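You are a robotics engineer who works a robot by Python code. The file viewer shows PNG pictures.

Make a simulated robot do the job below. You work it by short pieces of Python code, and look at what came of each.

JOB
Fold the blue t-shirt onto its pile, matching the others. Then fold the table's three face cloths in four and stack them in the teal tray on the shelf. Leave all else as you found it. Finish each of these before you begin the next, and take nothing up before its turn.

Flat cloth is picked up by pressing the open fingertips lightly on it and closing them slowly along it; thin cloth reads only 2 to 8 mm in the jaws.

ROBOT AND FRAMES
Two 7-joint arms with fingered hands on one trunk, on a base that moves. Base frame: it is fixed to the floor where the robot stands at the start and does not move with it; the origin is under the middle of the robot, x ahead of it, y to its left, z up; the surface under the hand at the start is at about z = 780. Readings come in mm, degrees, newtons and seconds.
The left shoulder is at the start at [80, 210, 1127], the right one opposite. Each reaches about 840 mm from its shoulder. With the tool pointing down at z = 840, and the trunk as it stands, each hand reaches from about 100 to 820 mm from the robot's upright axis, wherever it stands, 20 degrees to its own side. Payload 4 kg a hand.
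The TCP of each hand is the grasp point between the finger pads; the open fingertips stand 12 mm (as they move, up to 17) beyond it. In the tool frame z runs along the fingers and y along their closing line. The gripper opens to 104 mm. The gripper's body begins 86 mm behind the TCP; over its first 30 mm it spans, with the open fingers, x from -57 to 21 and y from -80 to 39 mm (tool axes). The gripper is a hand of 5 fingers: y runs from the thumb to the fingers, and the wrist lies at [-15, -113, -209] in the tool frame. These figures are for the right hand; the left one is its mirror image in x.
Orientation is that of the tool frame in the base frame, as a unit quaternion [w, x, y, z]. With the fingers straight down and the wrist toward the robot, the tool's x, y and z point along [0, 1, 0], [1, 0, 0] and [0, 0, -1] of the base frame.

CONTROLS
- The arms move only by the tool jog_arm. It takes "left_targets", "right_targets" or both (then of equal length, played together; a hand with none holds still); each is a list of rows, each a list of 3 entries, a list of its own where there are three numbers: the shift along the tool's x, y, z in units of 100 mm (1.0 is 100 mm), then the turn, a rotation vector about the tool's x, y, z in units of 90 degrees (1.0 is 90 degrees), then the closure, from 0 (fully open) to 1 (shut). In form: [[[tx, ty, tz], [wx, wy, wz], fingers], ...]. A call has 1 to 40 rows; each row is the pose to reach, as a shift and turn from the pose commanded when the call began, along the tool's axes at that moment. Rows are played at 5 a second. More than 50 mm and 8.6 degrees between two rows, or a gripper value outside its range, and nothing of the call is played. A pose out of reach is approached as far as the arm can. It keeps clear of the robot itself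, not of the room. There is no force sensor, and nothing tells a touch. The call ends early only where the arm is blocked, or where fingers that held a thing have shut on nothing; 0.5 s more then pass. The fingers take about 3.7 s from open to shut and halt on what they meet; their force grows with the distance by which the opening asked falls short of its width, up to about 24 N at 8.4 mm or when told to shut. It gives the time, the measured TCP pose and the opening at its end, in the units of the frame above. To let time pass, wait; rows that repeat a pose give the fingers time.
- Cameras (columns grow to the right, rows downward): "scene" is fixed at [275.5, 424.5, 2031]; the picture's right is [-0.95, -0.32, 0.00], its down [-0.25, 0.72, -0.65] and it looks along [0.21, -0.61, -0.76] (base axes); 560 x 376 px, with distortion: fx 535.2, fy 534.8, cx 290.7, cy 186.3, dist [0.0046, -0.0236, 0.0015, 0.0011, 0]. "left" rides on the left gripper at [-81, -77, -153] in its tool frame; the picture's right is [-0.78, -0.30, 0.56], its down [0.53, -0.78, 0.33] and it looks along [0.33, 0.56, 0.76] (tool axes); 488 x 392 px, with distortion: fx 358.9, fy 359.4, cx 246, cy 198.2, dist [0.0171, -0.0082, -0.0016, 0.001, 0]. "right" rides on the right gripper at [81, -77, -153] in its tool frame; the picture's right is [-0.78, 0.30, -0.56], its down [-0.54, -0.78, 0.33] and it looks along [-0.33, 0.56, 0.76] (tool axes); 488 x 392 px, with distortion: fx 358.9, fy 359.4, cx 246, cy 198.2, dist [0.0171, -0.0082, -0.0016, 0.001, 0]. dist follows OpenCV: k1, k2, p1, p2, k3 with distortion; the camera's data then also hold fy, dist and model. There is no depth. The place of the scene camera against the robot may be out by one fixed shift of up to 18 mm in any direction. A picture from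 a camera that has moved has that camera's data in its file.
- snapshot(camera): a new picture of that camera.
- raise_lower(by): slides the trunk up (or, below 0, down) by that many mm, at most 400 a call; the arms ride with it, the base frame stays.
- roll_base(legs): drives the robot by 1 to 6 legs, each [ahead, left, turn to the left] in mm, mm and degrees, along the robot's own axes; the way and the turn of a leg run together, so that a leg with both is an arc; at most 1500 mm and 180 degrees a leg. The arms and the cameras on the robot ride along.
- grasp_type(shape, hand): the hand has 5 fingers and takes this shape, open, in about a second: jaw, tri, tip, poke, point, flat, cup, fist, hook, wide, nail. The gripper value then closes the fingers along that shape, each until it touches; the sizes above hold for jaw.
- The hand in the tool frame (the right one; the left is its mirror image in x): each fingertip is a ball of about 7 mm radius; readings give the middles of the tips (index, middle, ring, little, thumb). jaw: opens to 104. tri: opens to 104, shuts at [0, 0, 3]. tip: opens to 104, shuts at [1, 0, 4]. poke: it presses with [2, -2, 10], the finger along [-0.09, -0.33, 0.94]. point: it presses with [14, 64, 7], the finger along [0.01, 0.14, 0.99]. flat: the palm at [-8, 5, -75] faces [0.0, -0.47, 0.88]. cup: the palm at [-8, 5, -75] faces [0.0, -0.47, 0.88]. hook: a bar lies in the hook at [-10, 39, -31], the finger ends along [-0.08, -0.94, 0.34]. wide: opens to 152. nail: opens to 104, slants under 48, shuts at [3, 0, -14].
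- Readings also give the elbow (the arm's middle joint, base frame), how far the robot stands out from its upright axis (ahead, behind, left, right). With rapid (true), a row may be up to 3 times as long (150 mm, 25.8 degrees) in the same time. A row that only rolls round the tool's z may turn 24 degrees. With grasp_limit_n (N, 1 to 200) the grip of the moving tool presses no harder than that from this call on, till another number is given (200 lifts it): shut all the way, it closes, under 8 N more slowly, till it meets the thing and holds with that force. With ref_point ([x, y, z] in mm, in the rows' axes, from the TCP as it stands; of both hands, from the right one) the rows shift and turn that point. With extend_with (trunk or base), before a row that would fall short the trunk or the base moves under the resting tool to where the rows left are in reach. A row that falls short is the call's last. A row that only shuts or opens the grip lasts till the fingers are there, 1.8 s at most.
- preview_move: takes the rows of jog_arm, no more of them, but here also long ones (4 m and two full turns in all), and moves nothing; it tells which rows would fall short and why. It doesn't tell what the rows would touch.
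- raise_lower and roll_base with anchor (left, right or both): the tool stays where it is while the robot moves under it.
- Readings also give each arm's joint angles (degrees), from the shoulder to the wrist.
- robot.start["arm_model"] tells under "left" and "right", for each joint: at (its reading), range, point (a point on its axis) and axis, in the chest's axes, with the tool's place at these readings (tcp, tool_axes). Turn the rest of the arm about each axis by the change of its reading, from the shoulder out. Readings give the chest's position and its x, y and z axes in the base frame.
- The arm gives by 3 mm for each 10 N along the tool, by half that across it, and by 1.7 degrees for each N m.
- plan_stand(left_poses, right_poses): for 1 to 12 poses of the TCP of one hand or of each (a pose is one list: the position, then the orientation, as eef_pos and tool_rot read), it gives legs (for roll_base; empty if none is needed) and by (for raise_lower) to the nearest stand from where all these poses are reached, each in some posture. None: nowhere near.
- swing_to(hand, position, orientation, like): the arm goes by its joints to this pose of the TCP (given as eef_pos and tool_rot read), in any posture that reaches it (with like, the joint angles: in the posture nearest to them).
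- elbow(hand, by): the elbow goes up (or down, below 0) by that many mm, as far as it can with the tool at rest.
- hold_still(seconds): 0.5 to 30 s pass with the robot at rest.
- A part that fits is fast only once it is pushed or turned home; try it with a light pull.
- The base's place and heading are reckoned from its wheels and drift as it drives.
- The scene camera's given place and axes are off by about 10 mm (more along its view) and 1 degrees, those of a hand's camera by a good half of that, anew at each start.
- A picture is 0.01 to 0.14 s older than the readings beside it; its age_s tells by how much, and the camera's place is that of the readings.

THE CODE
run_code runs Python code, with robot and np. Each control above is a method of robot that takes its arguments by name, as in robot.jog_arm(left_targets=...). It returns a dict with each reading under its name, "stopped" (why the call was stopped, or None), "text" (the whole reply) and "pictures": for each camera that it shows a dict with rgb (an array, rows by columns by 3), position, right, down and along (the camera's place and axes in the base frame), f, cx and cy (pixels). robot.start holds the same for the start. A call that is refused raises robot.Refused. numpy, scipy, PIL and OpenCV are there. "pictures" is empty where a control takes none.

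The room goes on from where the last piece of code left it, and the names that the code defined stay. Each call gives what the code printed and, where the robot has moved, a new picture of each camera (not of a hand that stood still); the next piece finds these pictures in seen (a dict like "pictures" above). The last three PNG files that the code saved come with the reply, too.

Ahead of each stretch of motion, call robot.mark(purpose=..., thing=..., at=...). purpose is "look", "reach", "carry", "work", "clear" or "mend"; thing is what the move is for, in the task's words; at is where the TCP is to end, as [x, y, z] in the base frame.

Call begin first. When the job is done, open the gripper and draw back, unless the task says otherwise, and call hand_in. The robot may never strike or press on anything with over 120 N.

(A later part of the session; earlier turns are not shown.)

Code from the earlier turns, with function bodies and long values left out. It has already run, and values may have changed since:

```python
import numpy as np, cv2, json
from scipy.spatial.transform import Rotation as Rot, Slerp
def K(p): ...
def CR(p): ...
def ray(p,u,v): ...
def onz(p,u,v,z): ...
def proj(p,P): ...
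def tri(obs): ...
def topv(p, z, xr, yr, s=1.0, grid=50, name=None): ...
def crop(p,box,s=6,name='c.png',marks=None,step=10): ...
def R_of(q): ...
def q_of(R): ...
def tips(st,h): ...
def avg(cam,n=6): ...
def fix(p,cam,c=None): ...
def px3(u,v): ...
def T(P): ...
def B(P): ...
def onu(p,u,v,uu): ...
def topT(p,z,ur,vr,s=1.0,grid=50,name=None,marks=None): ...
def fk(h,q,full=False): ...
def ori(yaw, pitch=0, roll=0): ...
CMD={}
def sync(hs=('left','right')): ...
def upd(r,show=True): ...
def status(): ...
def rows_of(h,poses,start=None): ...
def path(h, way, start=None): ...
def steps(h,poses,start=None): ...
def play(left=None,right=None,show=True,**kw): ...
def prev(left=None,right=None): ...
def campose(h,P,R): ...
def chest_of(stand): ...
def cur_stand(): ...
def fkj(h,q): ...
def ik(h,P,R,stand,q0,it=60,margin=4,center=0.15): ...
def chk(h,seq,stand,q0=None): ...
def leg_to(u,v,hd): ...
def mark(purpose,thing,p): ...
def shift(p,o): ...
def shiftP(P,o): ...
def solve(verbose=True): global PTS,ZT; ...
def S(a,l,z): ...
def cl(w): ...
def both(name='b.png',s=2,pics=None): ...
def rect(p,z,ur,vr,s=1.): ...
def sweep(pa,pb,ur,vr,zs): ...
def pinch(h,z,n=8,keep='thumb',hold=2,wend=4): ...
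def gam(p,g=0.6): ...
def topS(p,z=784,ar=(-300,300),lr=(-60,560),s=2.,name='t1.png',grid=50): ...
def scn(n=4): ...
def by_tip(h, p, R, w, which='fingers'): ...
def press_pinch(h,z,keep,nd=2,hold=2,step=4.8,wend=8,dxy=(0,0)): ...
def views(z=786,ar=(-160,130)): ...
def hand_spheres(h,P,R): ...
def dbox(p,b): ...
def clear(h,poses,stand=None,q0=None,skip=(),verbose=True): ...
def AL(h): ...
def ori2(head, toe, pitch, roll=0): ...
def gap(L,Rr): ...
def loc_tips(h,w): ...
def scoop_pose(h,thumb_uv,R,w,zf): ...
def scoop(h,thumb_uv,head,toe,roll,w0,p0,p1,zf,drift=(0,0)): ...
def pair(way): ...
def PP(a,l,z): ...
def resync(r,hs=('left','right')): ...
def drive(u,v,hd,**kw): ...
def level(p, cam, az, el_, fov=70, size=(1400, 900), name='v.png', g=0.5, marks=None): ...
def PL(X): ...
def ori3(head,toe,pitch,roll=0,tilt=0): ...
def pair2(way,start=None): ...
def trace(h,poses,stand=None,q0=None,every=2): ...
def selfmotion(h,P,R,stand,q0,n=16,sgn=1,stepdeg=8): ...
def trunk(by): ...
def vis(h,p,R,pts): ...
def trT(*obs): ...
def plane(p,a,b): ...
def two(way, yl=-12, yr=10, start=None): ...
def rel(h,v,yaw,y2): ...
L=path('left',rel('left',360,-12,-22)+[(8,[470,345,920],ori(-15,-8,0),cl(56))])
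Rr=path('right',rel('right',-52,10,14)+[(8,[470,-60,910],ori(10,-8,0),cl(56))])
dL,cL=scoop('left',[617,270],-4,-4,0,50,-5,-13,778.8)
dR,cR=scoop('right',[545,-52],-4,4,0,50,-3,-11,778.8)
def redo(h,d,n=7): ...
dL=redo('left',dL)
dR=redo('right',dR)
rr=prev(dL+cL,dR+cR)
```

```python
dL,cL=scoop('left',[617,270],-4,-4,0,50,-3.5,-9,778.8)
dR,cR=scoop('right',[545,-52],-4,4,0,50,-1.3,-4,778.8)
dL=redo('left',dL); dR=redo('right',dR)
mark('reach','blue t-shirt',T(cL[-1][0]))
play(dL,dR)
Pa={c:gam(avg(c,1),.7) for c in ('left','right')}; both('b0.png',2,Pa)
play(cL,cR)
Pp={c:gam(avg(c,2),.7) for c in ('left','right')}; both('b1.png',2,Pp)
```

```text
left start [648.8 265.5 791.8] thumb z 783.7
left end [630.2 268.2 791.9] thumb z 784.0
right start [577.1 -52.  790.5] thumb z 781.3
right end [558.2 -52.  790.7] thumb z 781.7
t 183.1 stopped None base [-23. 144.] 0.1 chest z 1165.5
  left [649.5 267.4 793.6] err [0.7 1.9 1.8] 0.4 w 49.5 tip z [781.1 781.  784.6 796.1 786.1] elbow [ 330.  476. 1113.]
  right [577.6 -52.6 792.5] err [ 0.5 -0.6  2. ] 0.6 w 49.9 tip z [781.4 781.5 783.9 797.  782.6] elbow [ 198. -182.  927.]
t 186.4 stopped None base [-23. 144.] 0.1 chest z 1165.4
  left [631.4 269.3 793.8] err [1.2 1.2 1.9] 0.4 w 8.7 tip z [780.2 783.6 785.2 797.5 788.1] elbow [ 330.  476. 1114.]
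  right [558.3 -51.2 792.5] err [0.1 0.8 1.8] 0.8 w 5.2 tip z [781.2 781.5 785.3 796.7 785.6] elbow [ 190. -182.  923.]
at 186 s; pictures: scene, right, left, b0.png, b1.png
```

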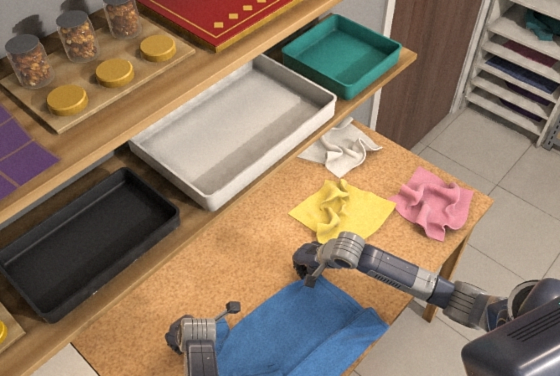

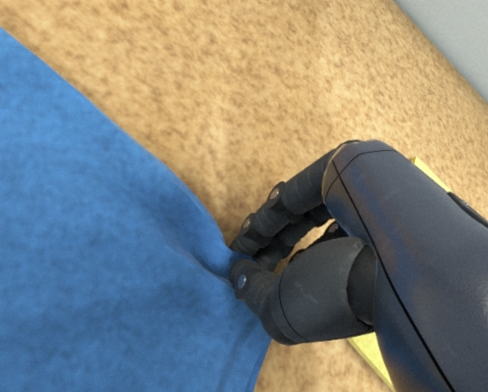

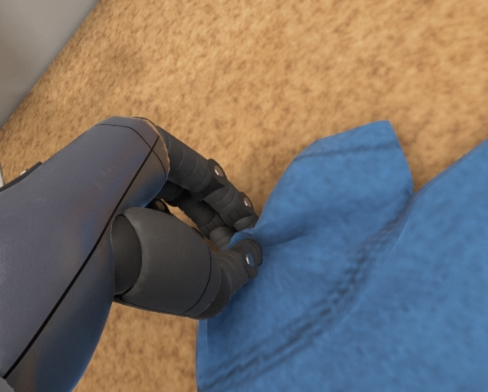

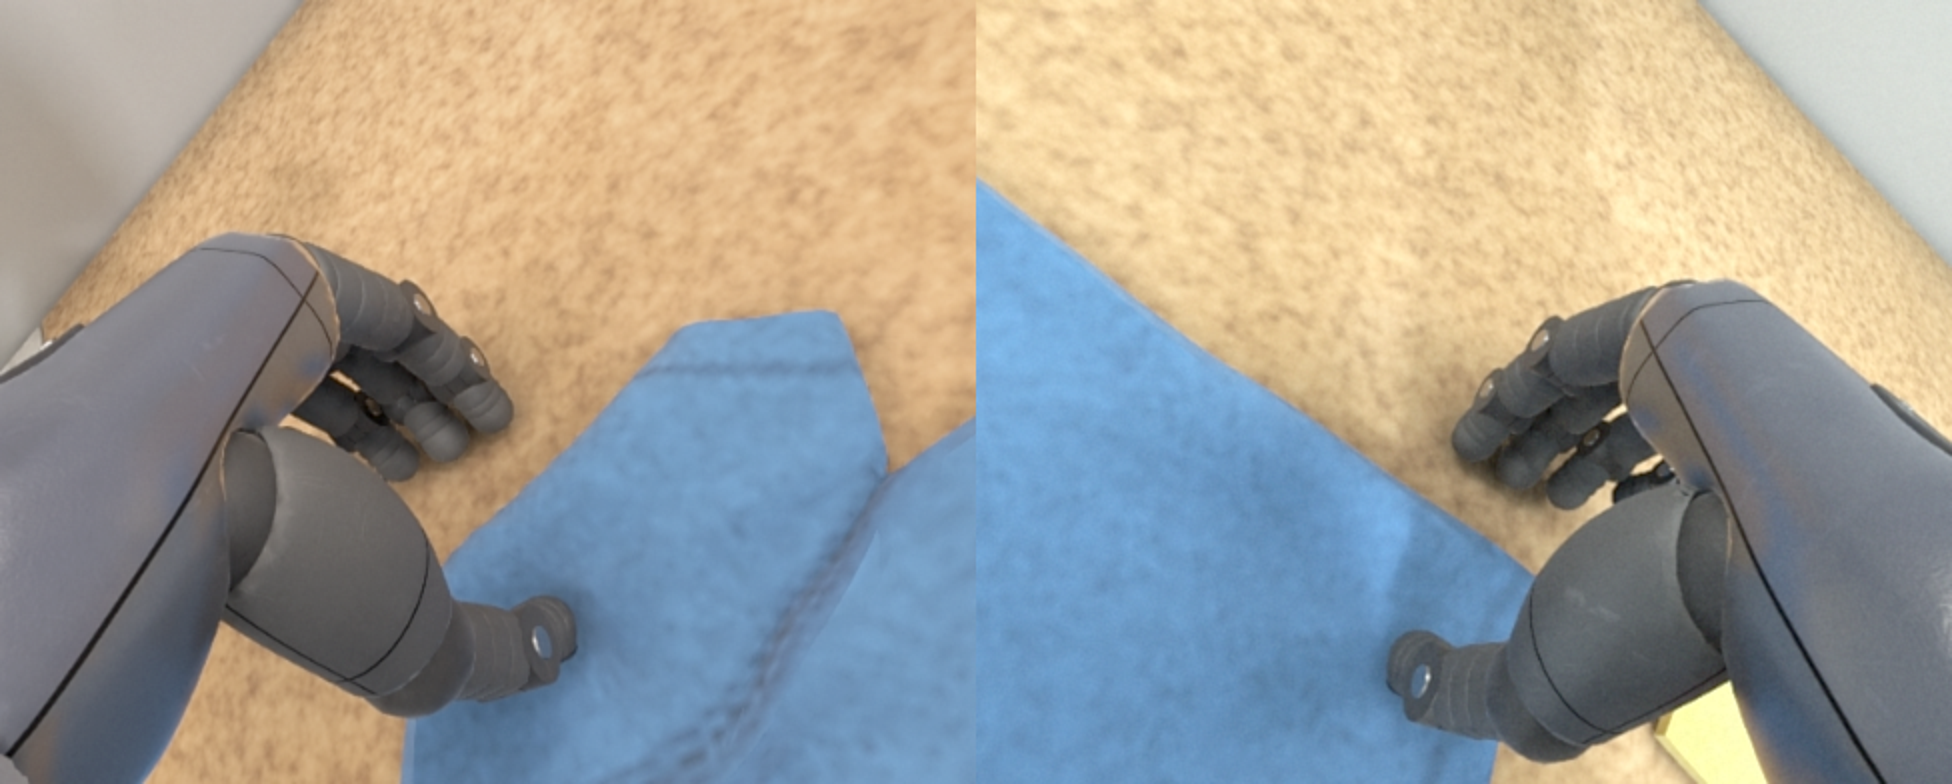

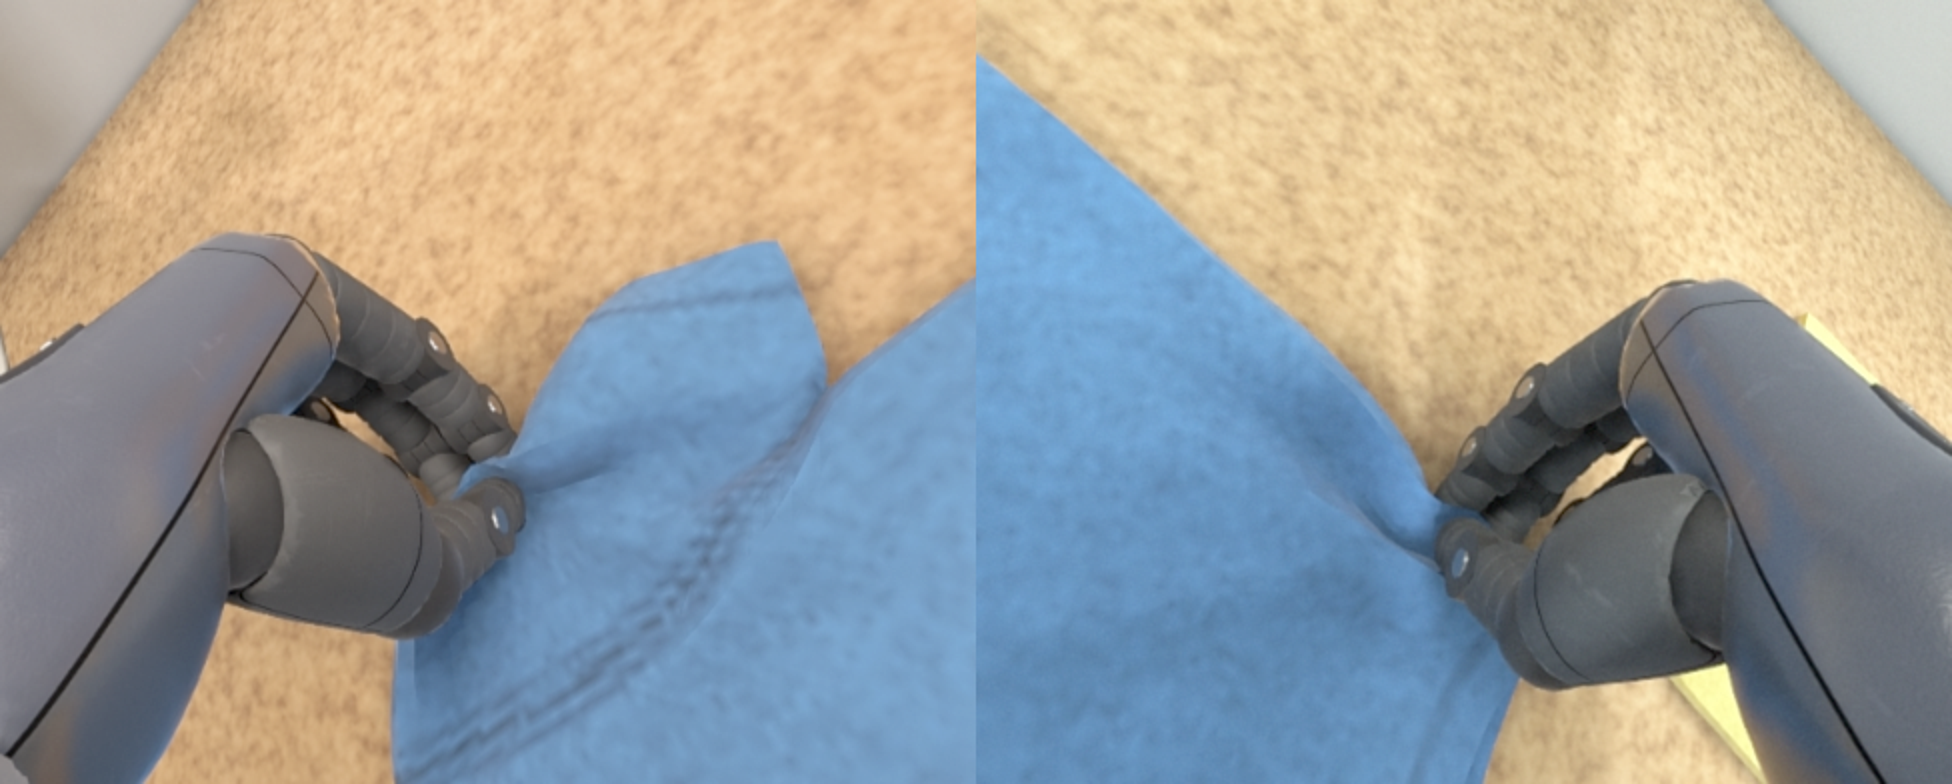

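```python
def arc(h,p1,H,R1,n,g=1):
    p0=T(CMD[h][0]); R0=CMD[h][1]; sl=Slerp([0,1],Rot.from_matrix([R0,R1])); out=[]
    for i in range(1,n+1):
        t=i/n; a=np.pi*t; s_=(1-np.cos(a))/2; s_=.5*s_+.5*t
        p=p0+(np.array(p1)-p0)*s_; p[2]+=H*np.sin(np.pi*s_)**.7 if 0<s_<1-1e-9 else 0
        out.append((B(p),sl(t).as_matrix(),g))
    return out
L=arc('left',[454,281,808],55,ori(-8,30,0),12); Rr=arc('right',[477,-47,804],25,ori(0,30,0),12)
print([T(p[0]).round().tolist() for p in L]); clear('left',L); clear('right',Rr); rr=prev(L,Rr)
if 'every row' in rr['text']:
    mark('work','blue t-shirt',[454,281,808])
    play(L,Rr)
    Pp={c:gam(avg(c,2),.7) for c in ('left','right')}; both('b1.png',2,Pp)
    s=scn(); topT(gam(s,.8),790,(290,700),(-170,470),2.2,name='t.png')
```

```text
[[621.0, 269.0, 808.0], [610.0, 270.0, 821.0], [595.0, 271.0, 833.0], [579.0, 272.0, 843.0], [561.0, 273.0, 851.0], [542.0, 275.0, 855.0], [523.0, 276.0, 855.0], [505.0, 277.0, 850.0], [489.0, 278.0, 843.0], [475.0, 280.0, 833.0], [463.0, 280.0, 822.0], [454.0, 281.0, 808.0]]
left ik err 0.2 {'table': (28, 11, 7)} q [  79.   44. -128.  111.  -32.  -46.   78.]
right ik err 0.0 {'table': (24, 11, 7)} q [ 51. -17. -40. 108.  13. -31. -26.]
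every row is in reach
left fingertips at the last pose, as now bent (base frame): [[537.0, 77.0, 810.0], [543.0, 91.0, 810.0], [548.0, 108.0, 811.0], [552.0, 123.0, 822.0], [528.0, 87.0, 808.0]]
right fingertips at the last pose, as now bent (base frame): [[436.0, -225.0, 805.0], [427.0, -239.0, 805.0], [416.0, -253.0, 805.0], [406.0, -265.0, 817.0], [422.0, -225.0, 802.0]]
t 190.1 stopped None base [-23. 144.] 0.1 chest z 1164.9
  left [454.2 283.3 806.5] err [ 0.2  2.3 -1.5] 0.5 w 5.8 tip z [802.  802.2 802.6 814.1 801.1] elbow [ 168.  599. 1025.]
  right [476.7 -46.4 803.7] err [-0.3  0.6 -0.3] 0.1 w 5.1 tip z [799.1 797.9 799.2 810.2 796.3] elbow [-12.  27. 887.]
at 190 s; pictures: scene, right, left, b1.png, t.png
```

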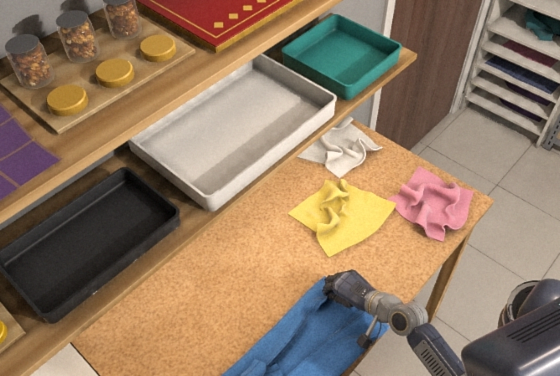

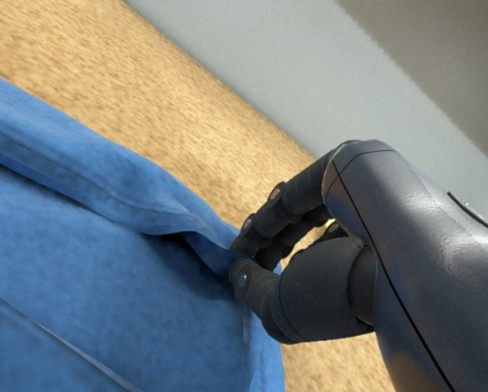

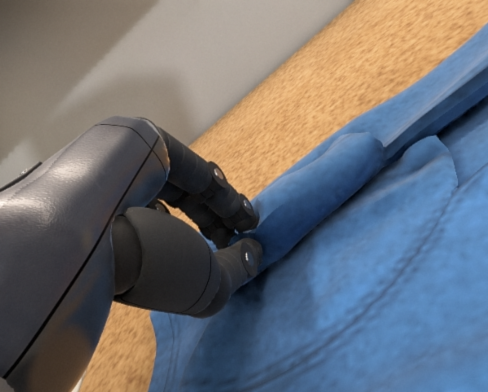

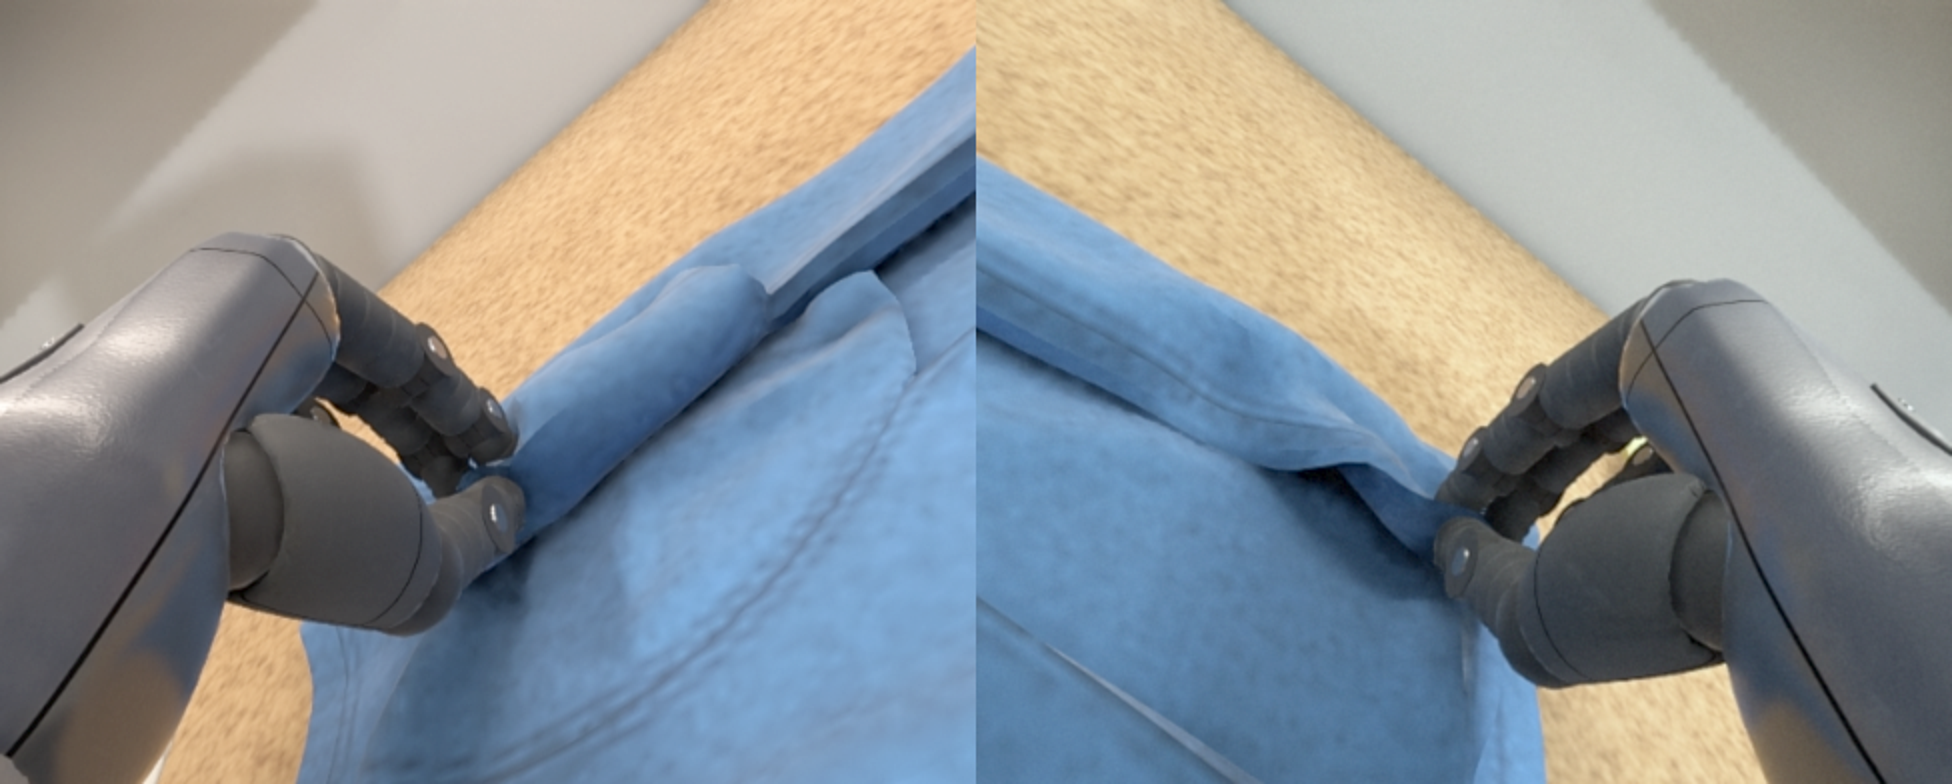

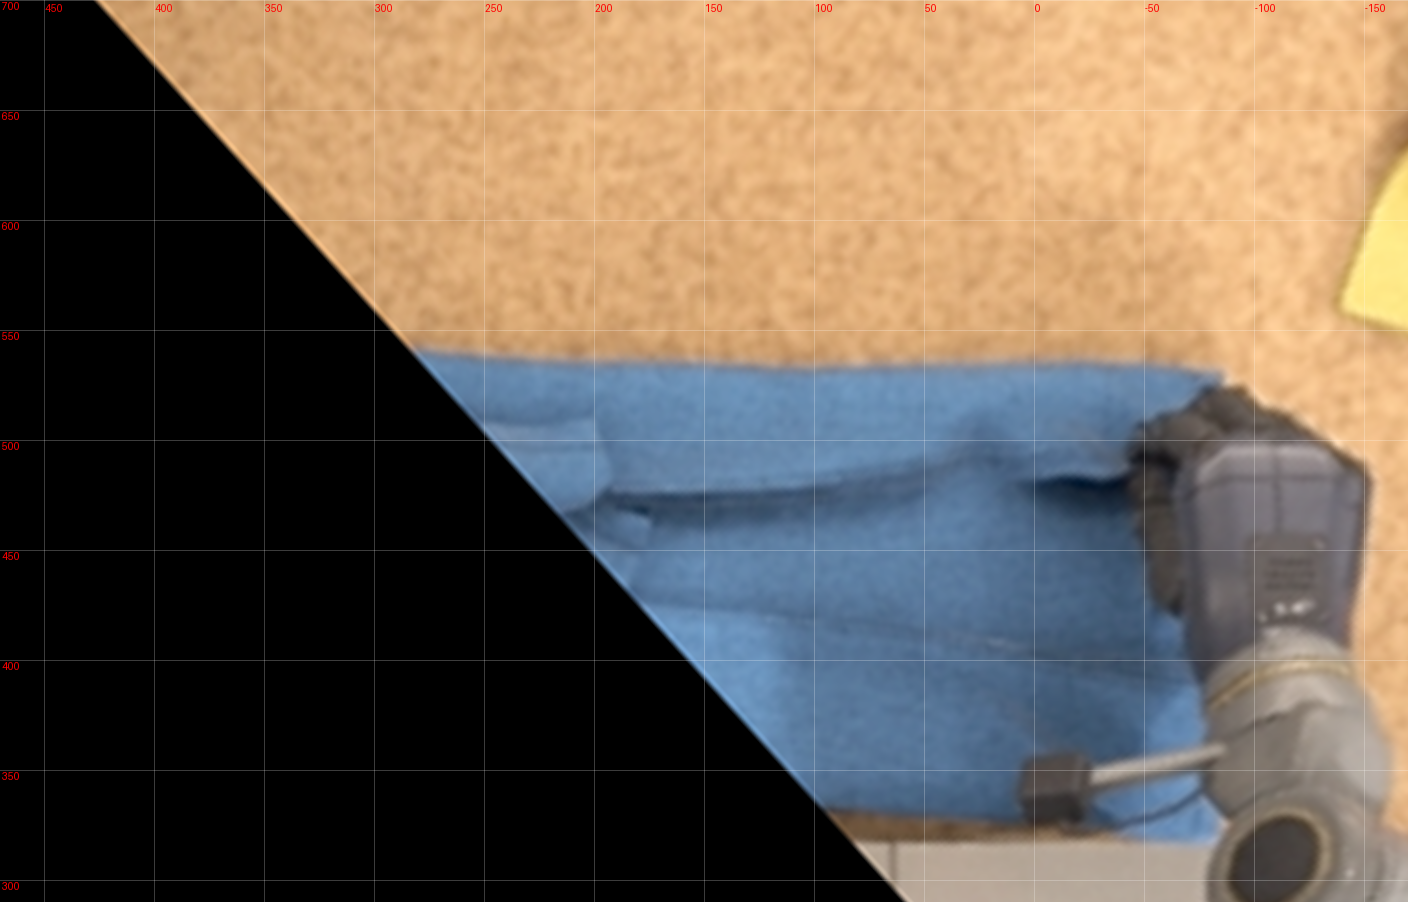

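```python
L=path('left',[(4,[443,284,810],ori(-8,30,0),1)]); Rr=path('right',[(4,[438,-49,806],ori(0,30,0),1)])
rr=prev(L,Rr)
if 'every row' in rr['text']:
    play(L,Rr)
    Pp={c:gam(avg(c,2),.7) for c in ('left','right')}; both('b1.png',2,Pp)
    s=scn(); topT(gam(s,.8),792,(290,700),(-170,470),2.2,name='t.png')
```

```text
every row is in reach
left fingertips at the last pose, as now bent (base frame): [[528.0, 83.0, 812.0], [533.0, 99.0, 811.0], [537.0, 116.0, 812.0], [541.0, 130.0, 824.0], [519.0, 94.0, 810.0]]
right fingertips at the last pose, as now bent (base frame): [[399.0, -213.0, 807.0], [390.0, -226.0, 807.0], [379.0, -239.0, 807.0], [369.0, -252.0, 818.0], [385.0, -212.0, 804.0]]
t 192.3 stopped None base [-23. 144.] 0.1 chest z 1164.2
  left [442.9 285.9 808.7] err [-0.1  1.9 -1.3] 0.5 w 5.8 tip z [804.2 804.4 804.8 816.3 803.3] elbow [ 161.  602. 1026.]
  right [437.9 -48.2 805.9] err [-0.1  0.8 -0.1] 0.1 w 5.1 tip z [801.3 800.1 801.4 812.4 798.5] elbow [-57.   6. 896.]
at 192 s; pictures: scene, right, left, b1.png, t.png
```

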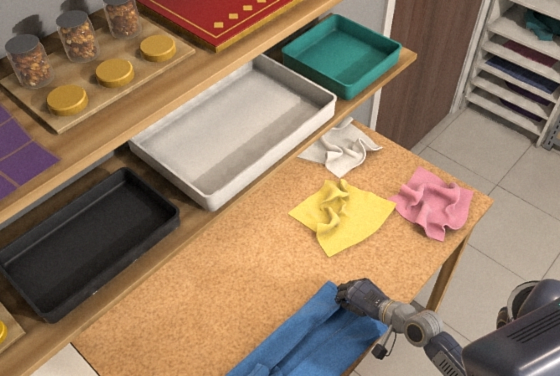

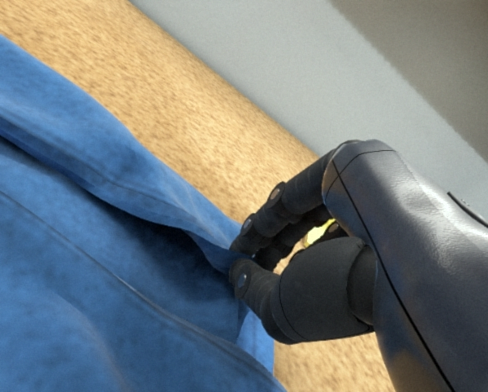

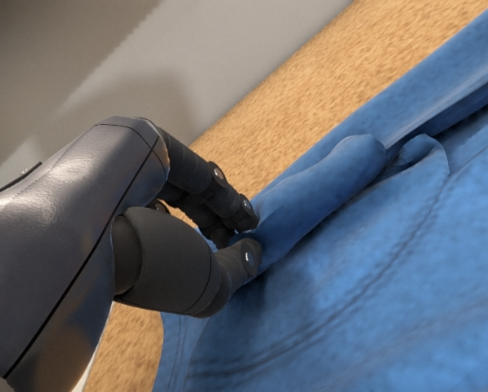

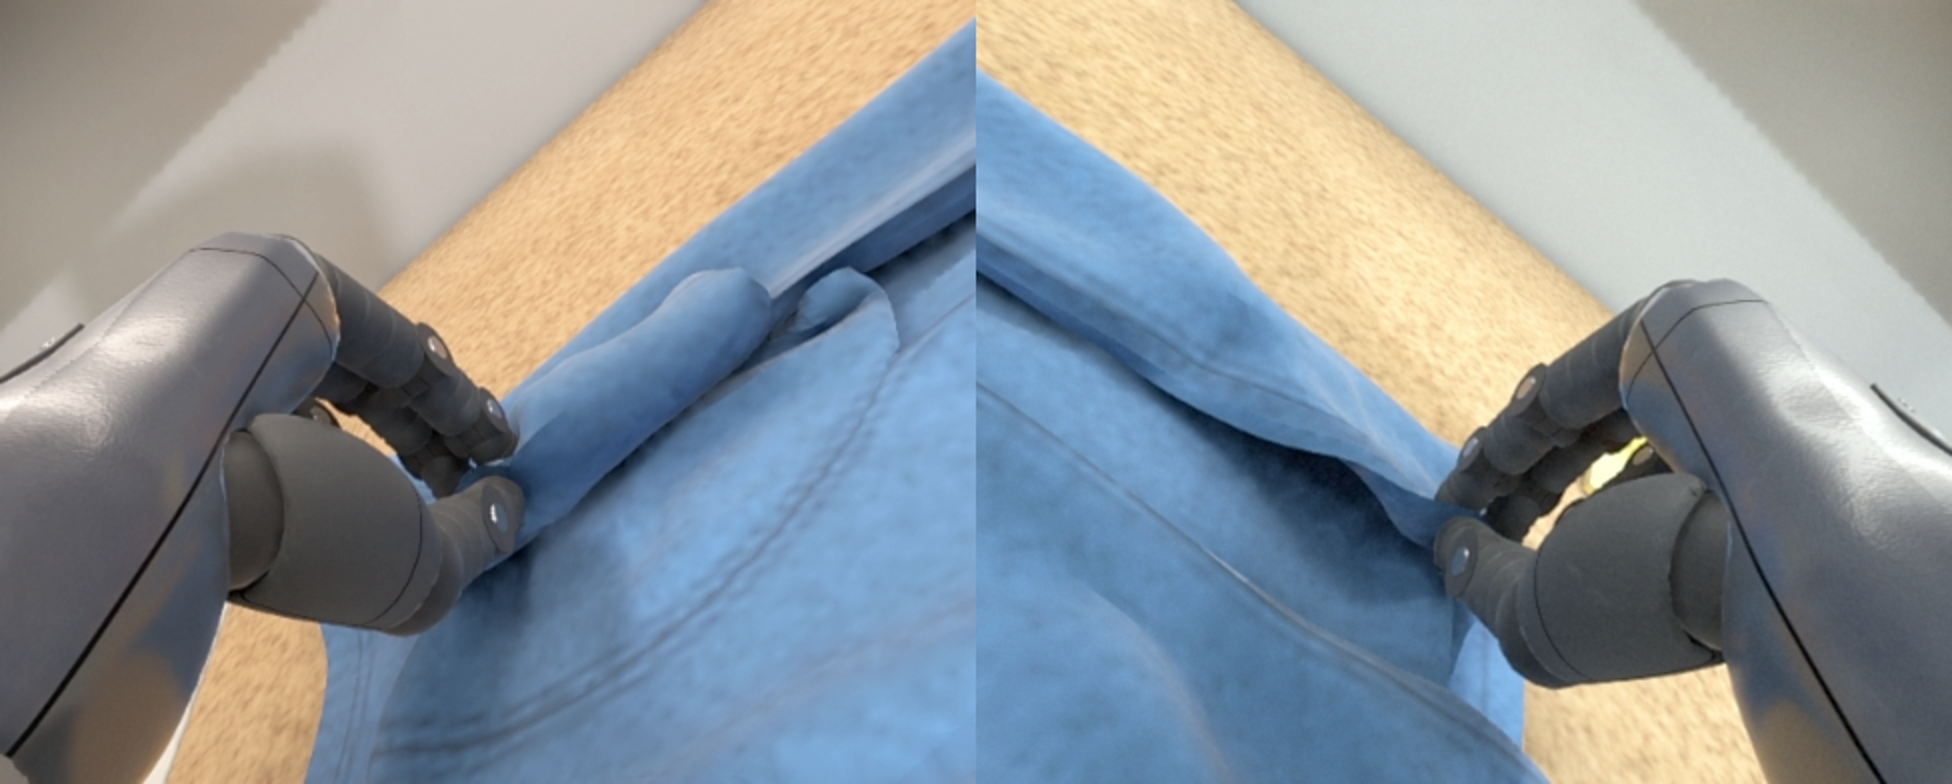

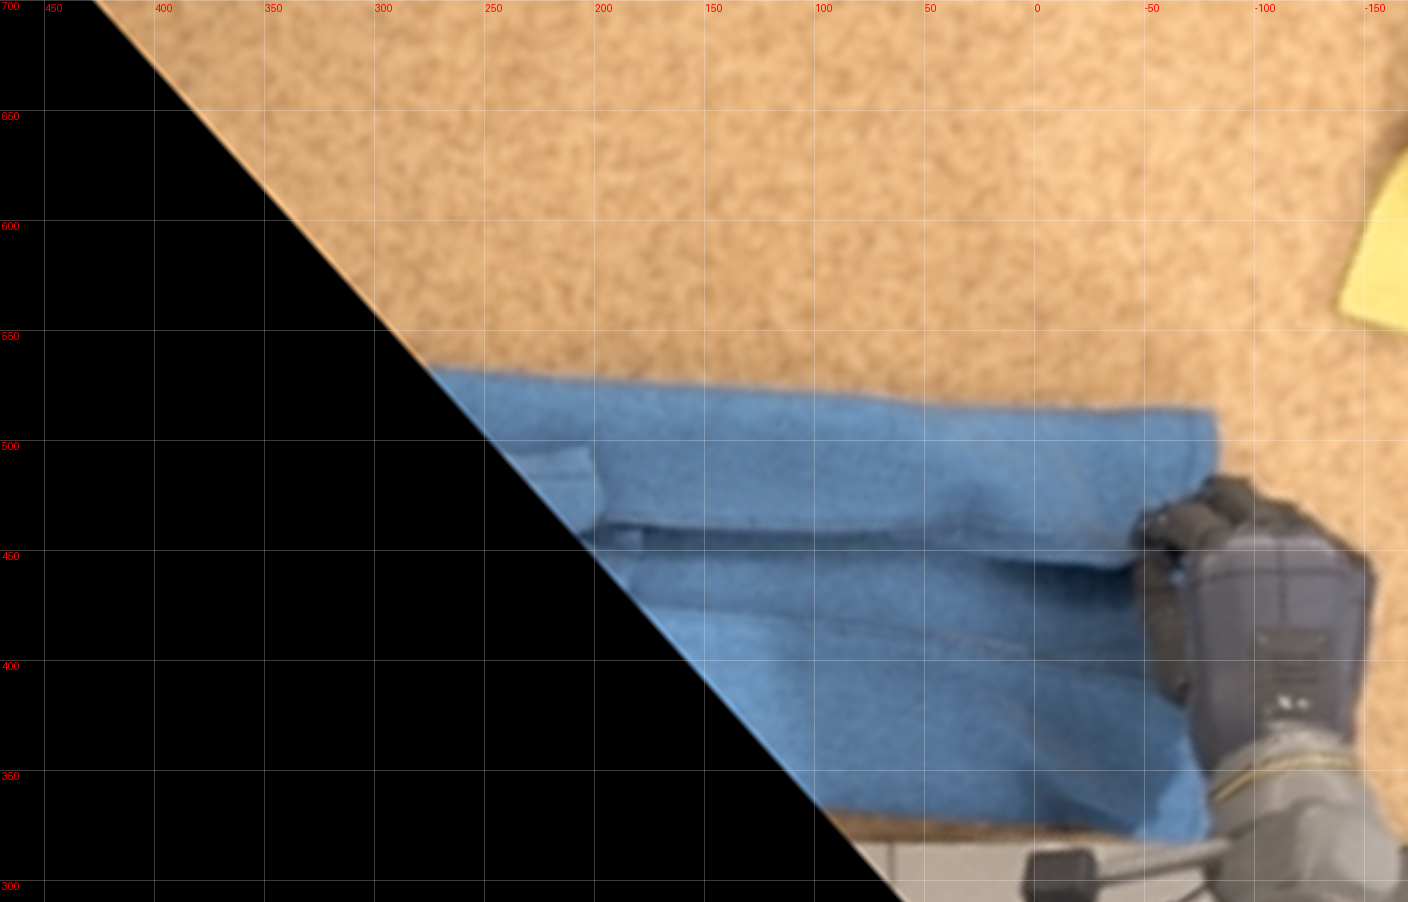

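```python
L=path('left',[(4,[441,284,812],ori(-8,28,0),cl(28)),(3,[400,284,812],ori(-12,14,0),cl(30)),(3,[385,290,860],ori(-18,2,0),cl(40)),(5,[420,330,925],ori(-30,-10,0),cl(54))])
Rr=path('right',[(4,[436,-49,806],ori(0,28,0),cl(28)),(3,[395,-49,806],ori(4,14,0),cl(30)),(3,[380,-45,855],ori(10,2,0),cl(40)),(5,[420,10,925],ori(30,-10,0),cl(54))])
print(gap(L,Rr)); rr=prev(L,Rr)
if 'every row' in rr['text']:
    mark('clear','blue t-shirt',[420,330,925])
    play(L,Rr)
    Pp={c:gam(avg(c,3),.7) for c in ('left','right')}
    topT(fix(Pp['left'],'left'),790,(290,620),(50,470),3.3,name='t1.png'); topT(fix(Pp['right'],'right'),790,(290,620),(-130,350),3,name='t2.png')
    s=scn(); topT(gam(s,.8),790,(290,650),(-170,470),2,name='t.png')
```

```text
(125, 2, 10, 10)
every row is in reach
left fingertips at the last pose, as now bent (base frame): [[518.0, 133.0, 918.0], [529.0, 145.0, 920.0], [541.0, 158.0, 923.0], [554.0, 163.0, 935.0], [516.0, 145.0, 925.0]]
right fingertips at the last pose, as now bent (base frame): [[401.0, -146.0, 919.0], [400.0, -161.0, 920.0], [399.0, -178.0, 924.0], [405.0, -193.0, 935.0], [390.0, -151.0, 925.0]]
t 197.2 stopped None base [-23. 144.] 0.1 chest z 1164.3
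  left [420.5 331.3 924.4] err [ 0.5  1.3 -0.6] 0.4 w 52.2 tip z [907.4 907.5 911.5 924.2 921.4] elbow [ 192.  619. 1220.]
  right [420.   10.6 923.5] err [ 0.   0.6 -1.5] 0.3 w 52.6 tip z [907.4 905.9 911.3 922.7 919.4] elbow [ 203. -134.  910.]
at 197 s; pictures: scene, right, left, t1.png, t2.png, t.png
```

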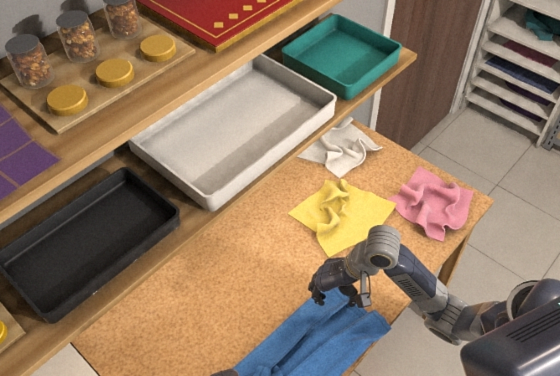

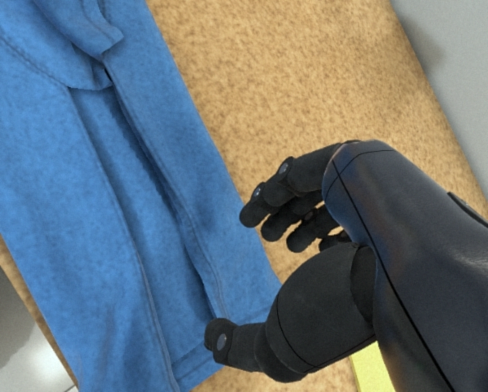

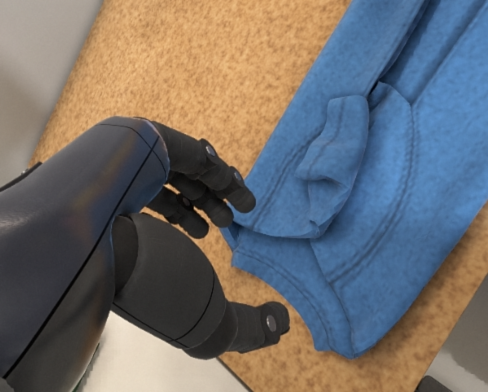

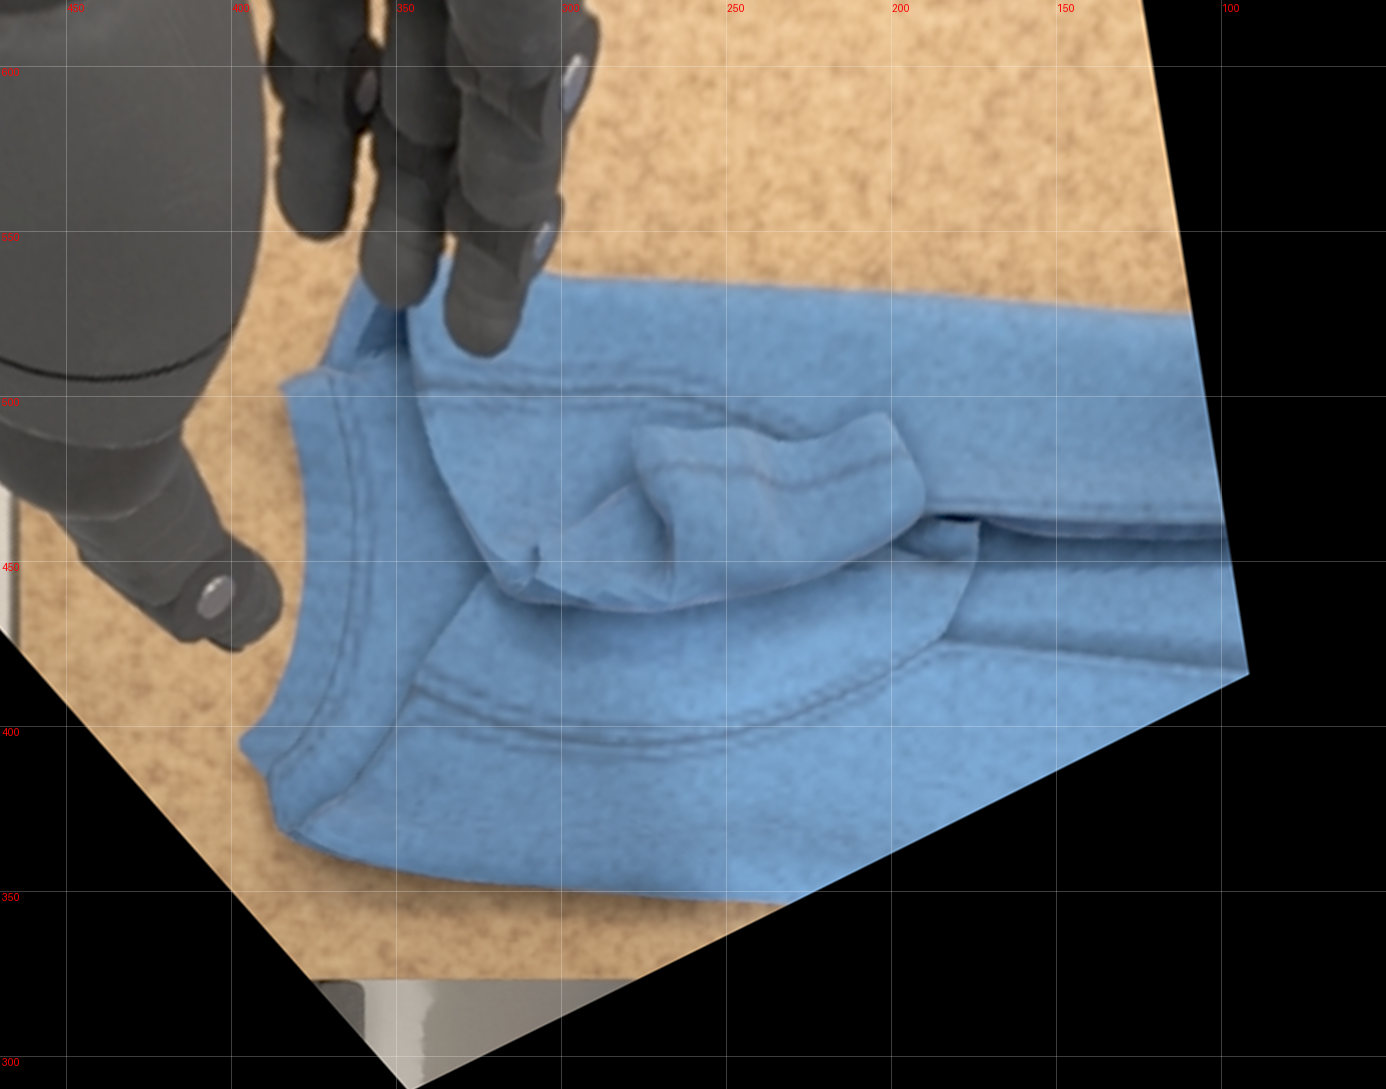

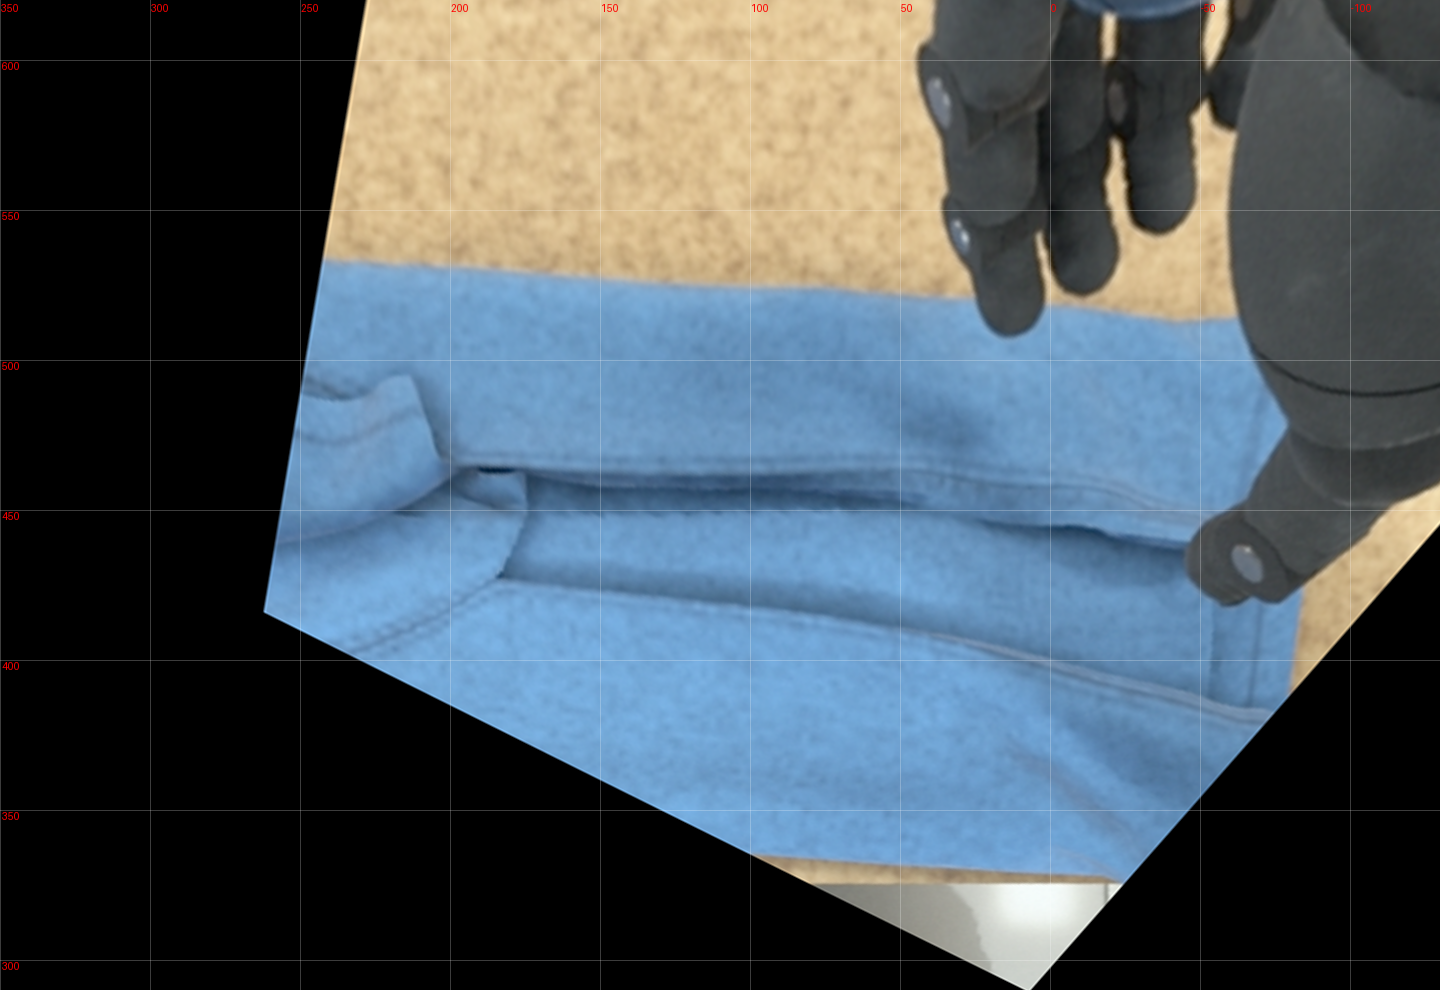

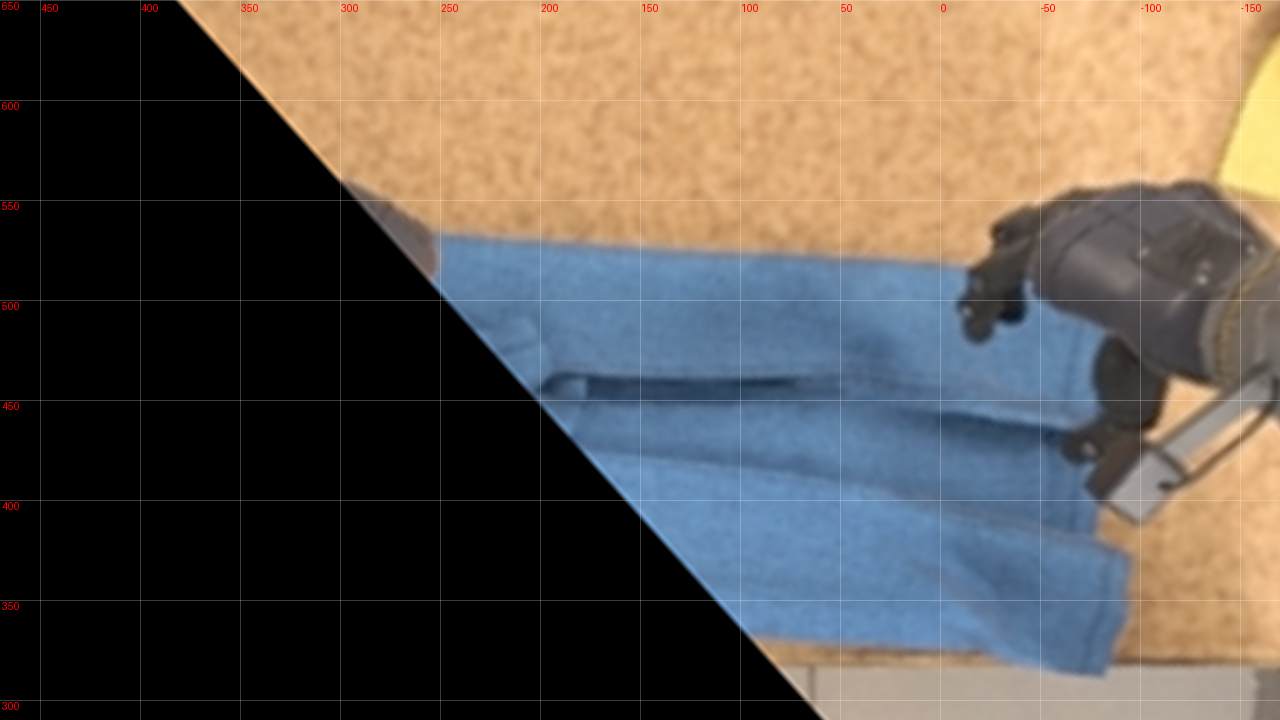

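```python
pl_f=fix(Pp['left'],'left'); pr_f=fix(Pp['right'],'right')
crop(Pp['left'],(220,60,440,370),4,'c1.png',step=20); crop(Pp['right'],(0,0,180,140),6,'c2.png',step=10)
crop(gam(s,.8),(215,300,330,376),10,'c3.png',step=10)
```

```text
at 197 s; pictures: c1.png, c2.png, c3.png
```

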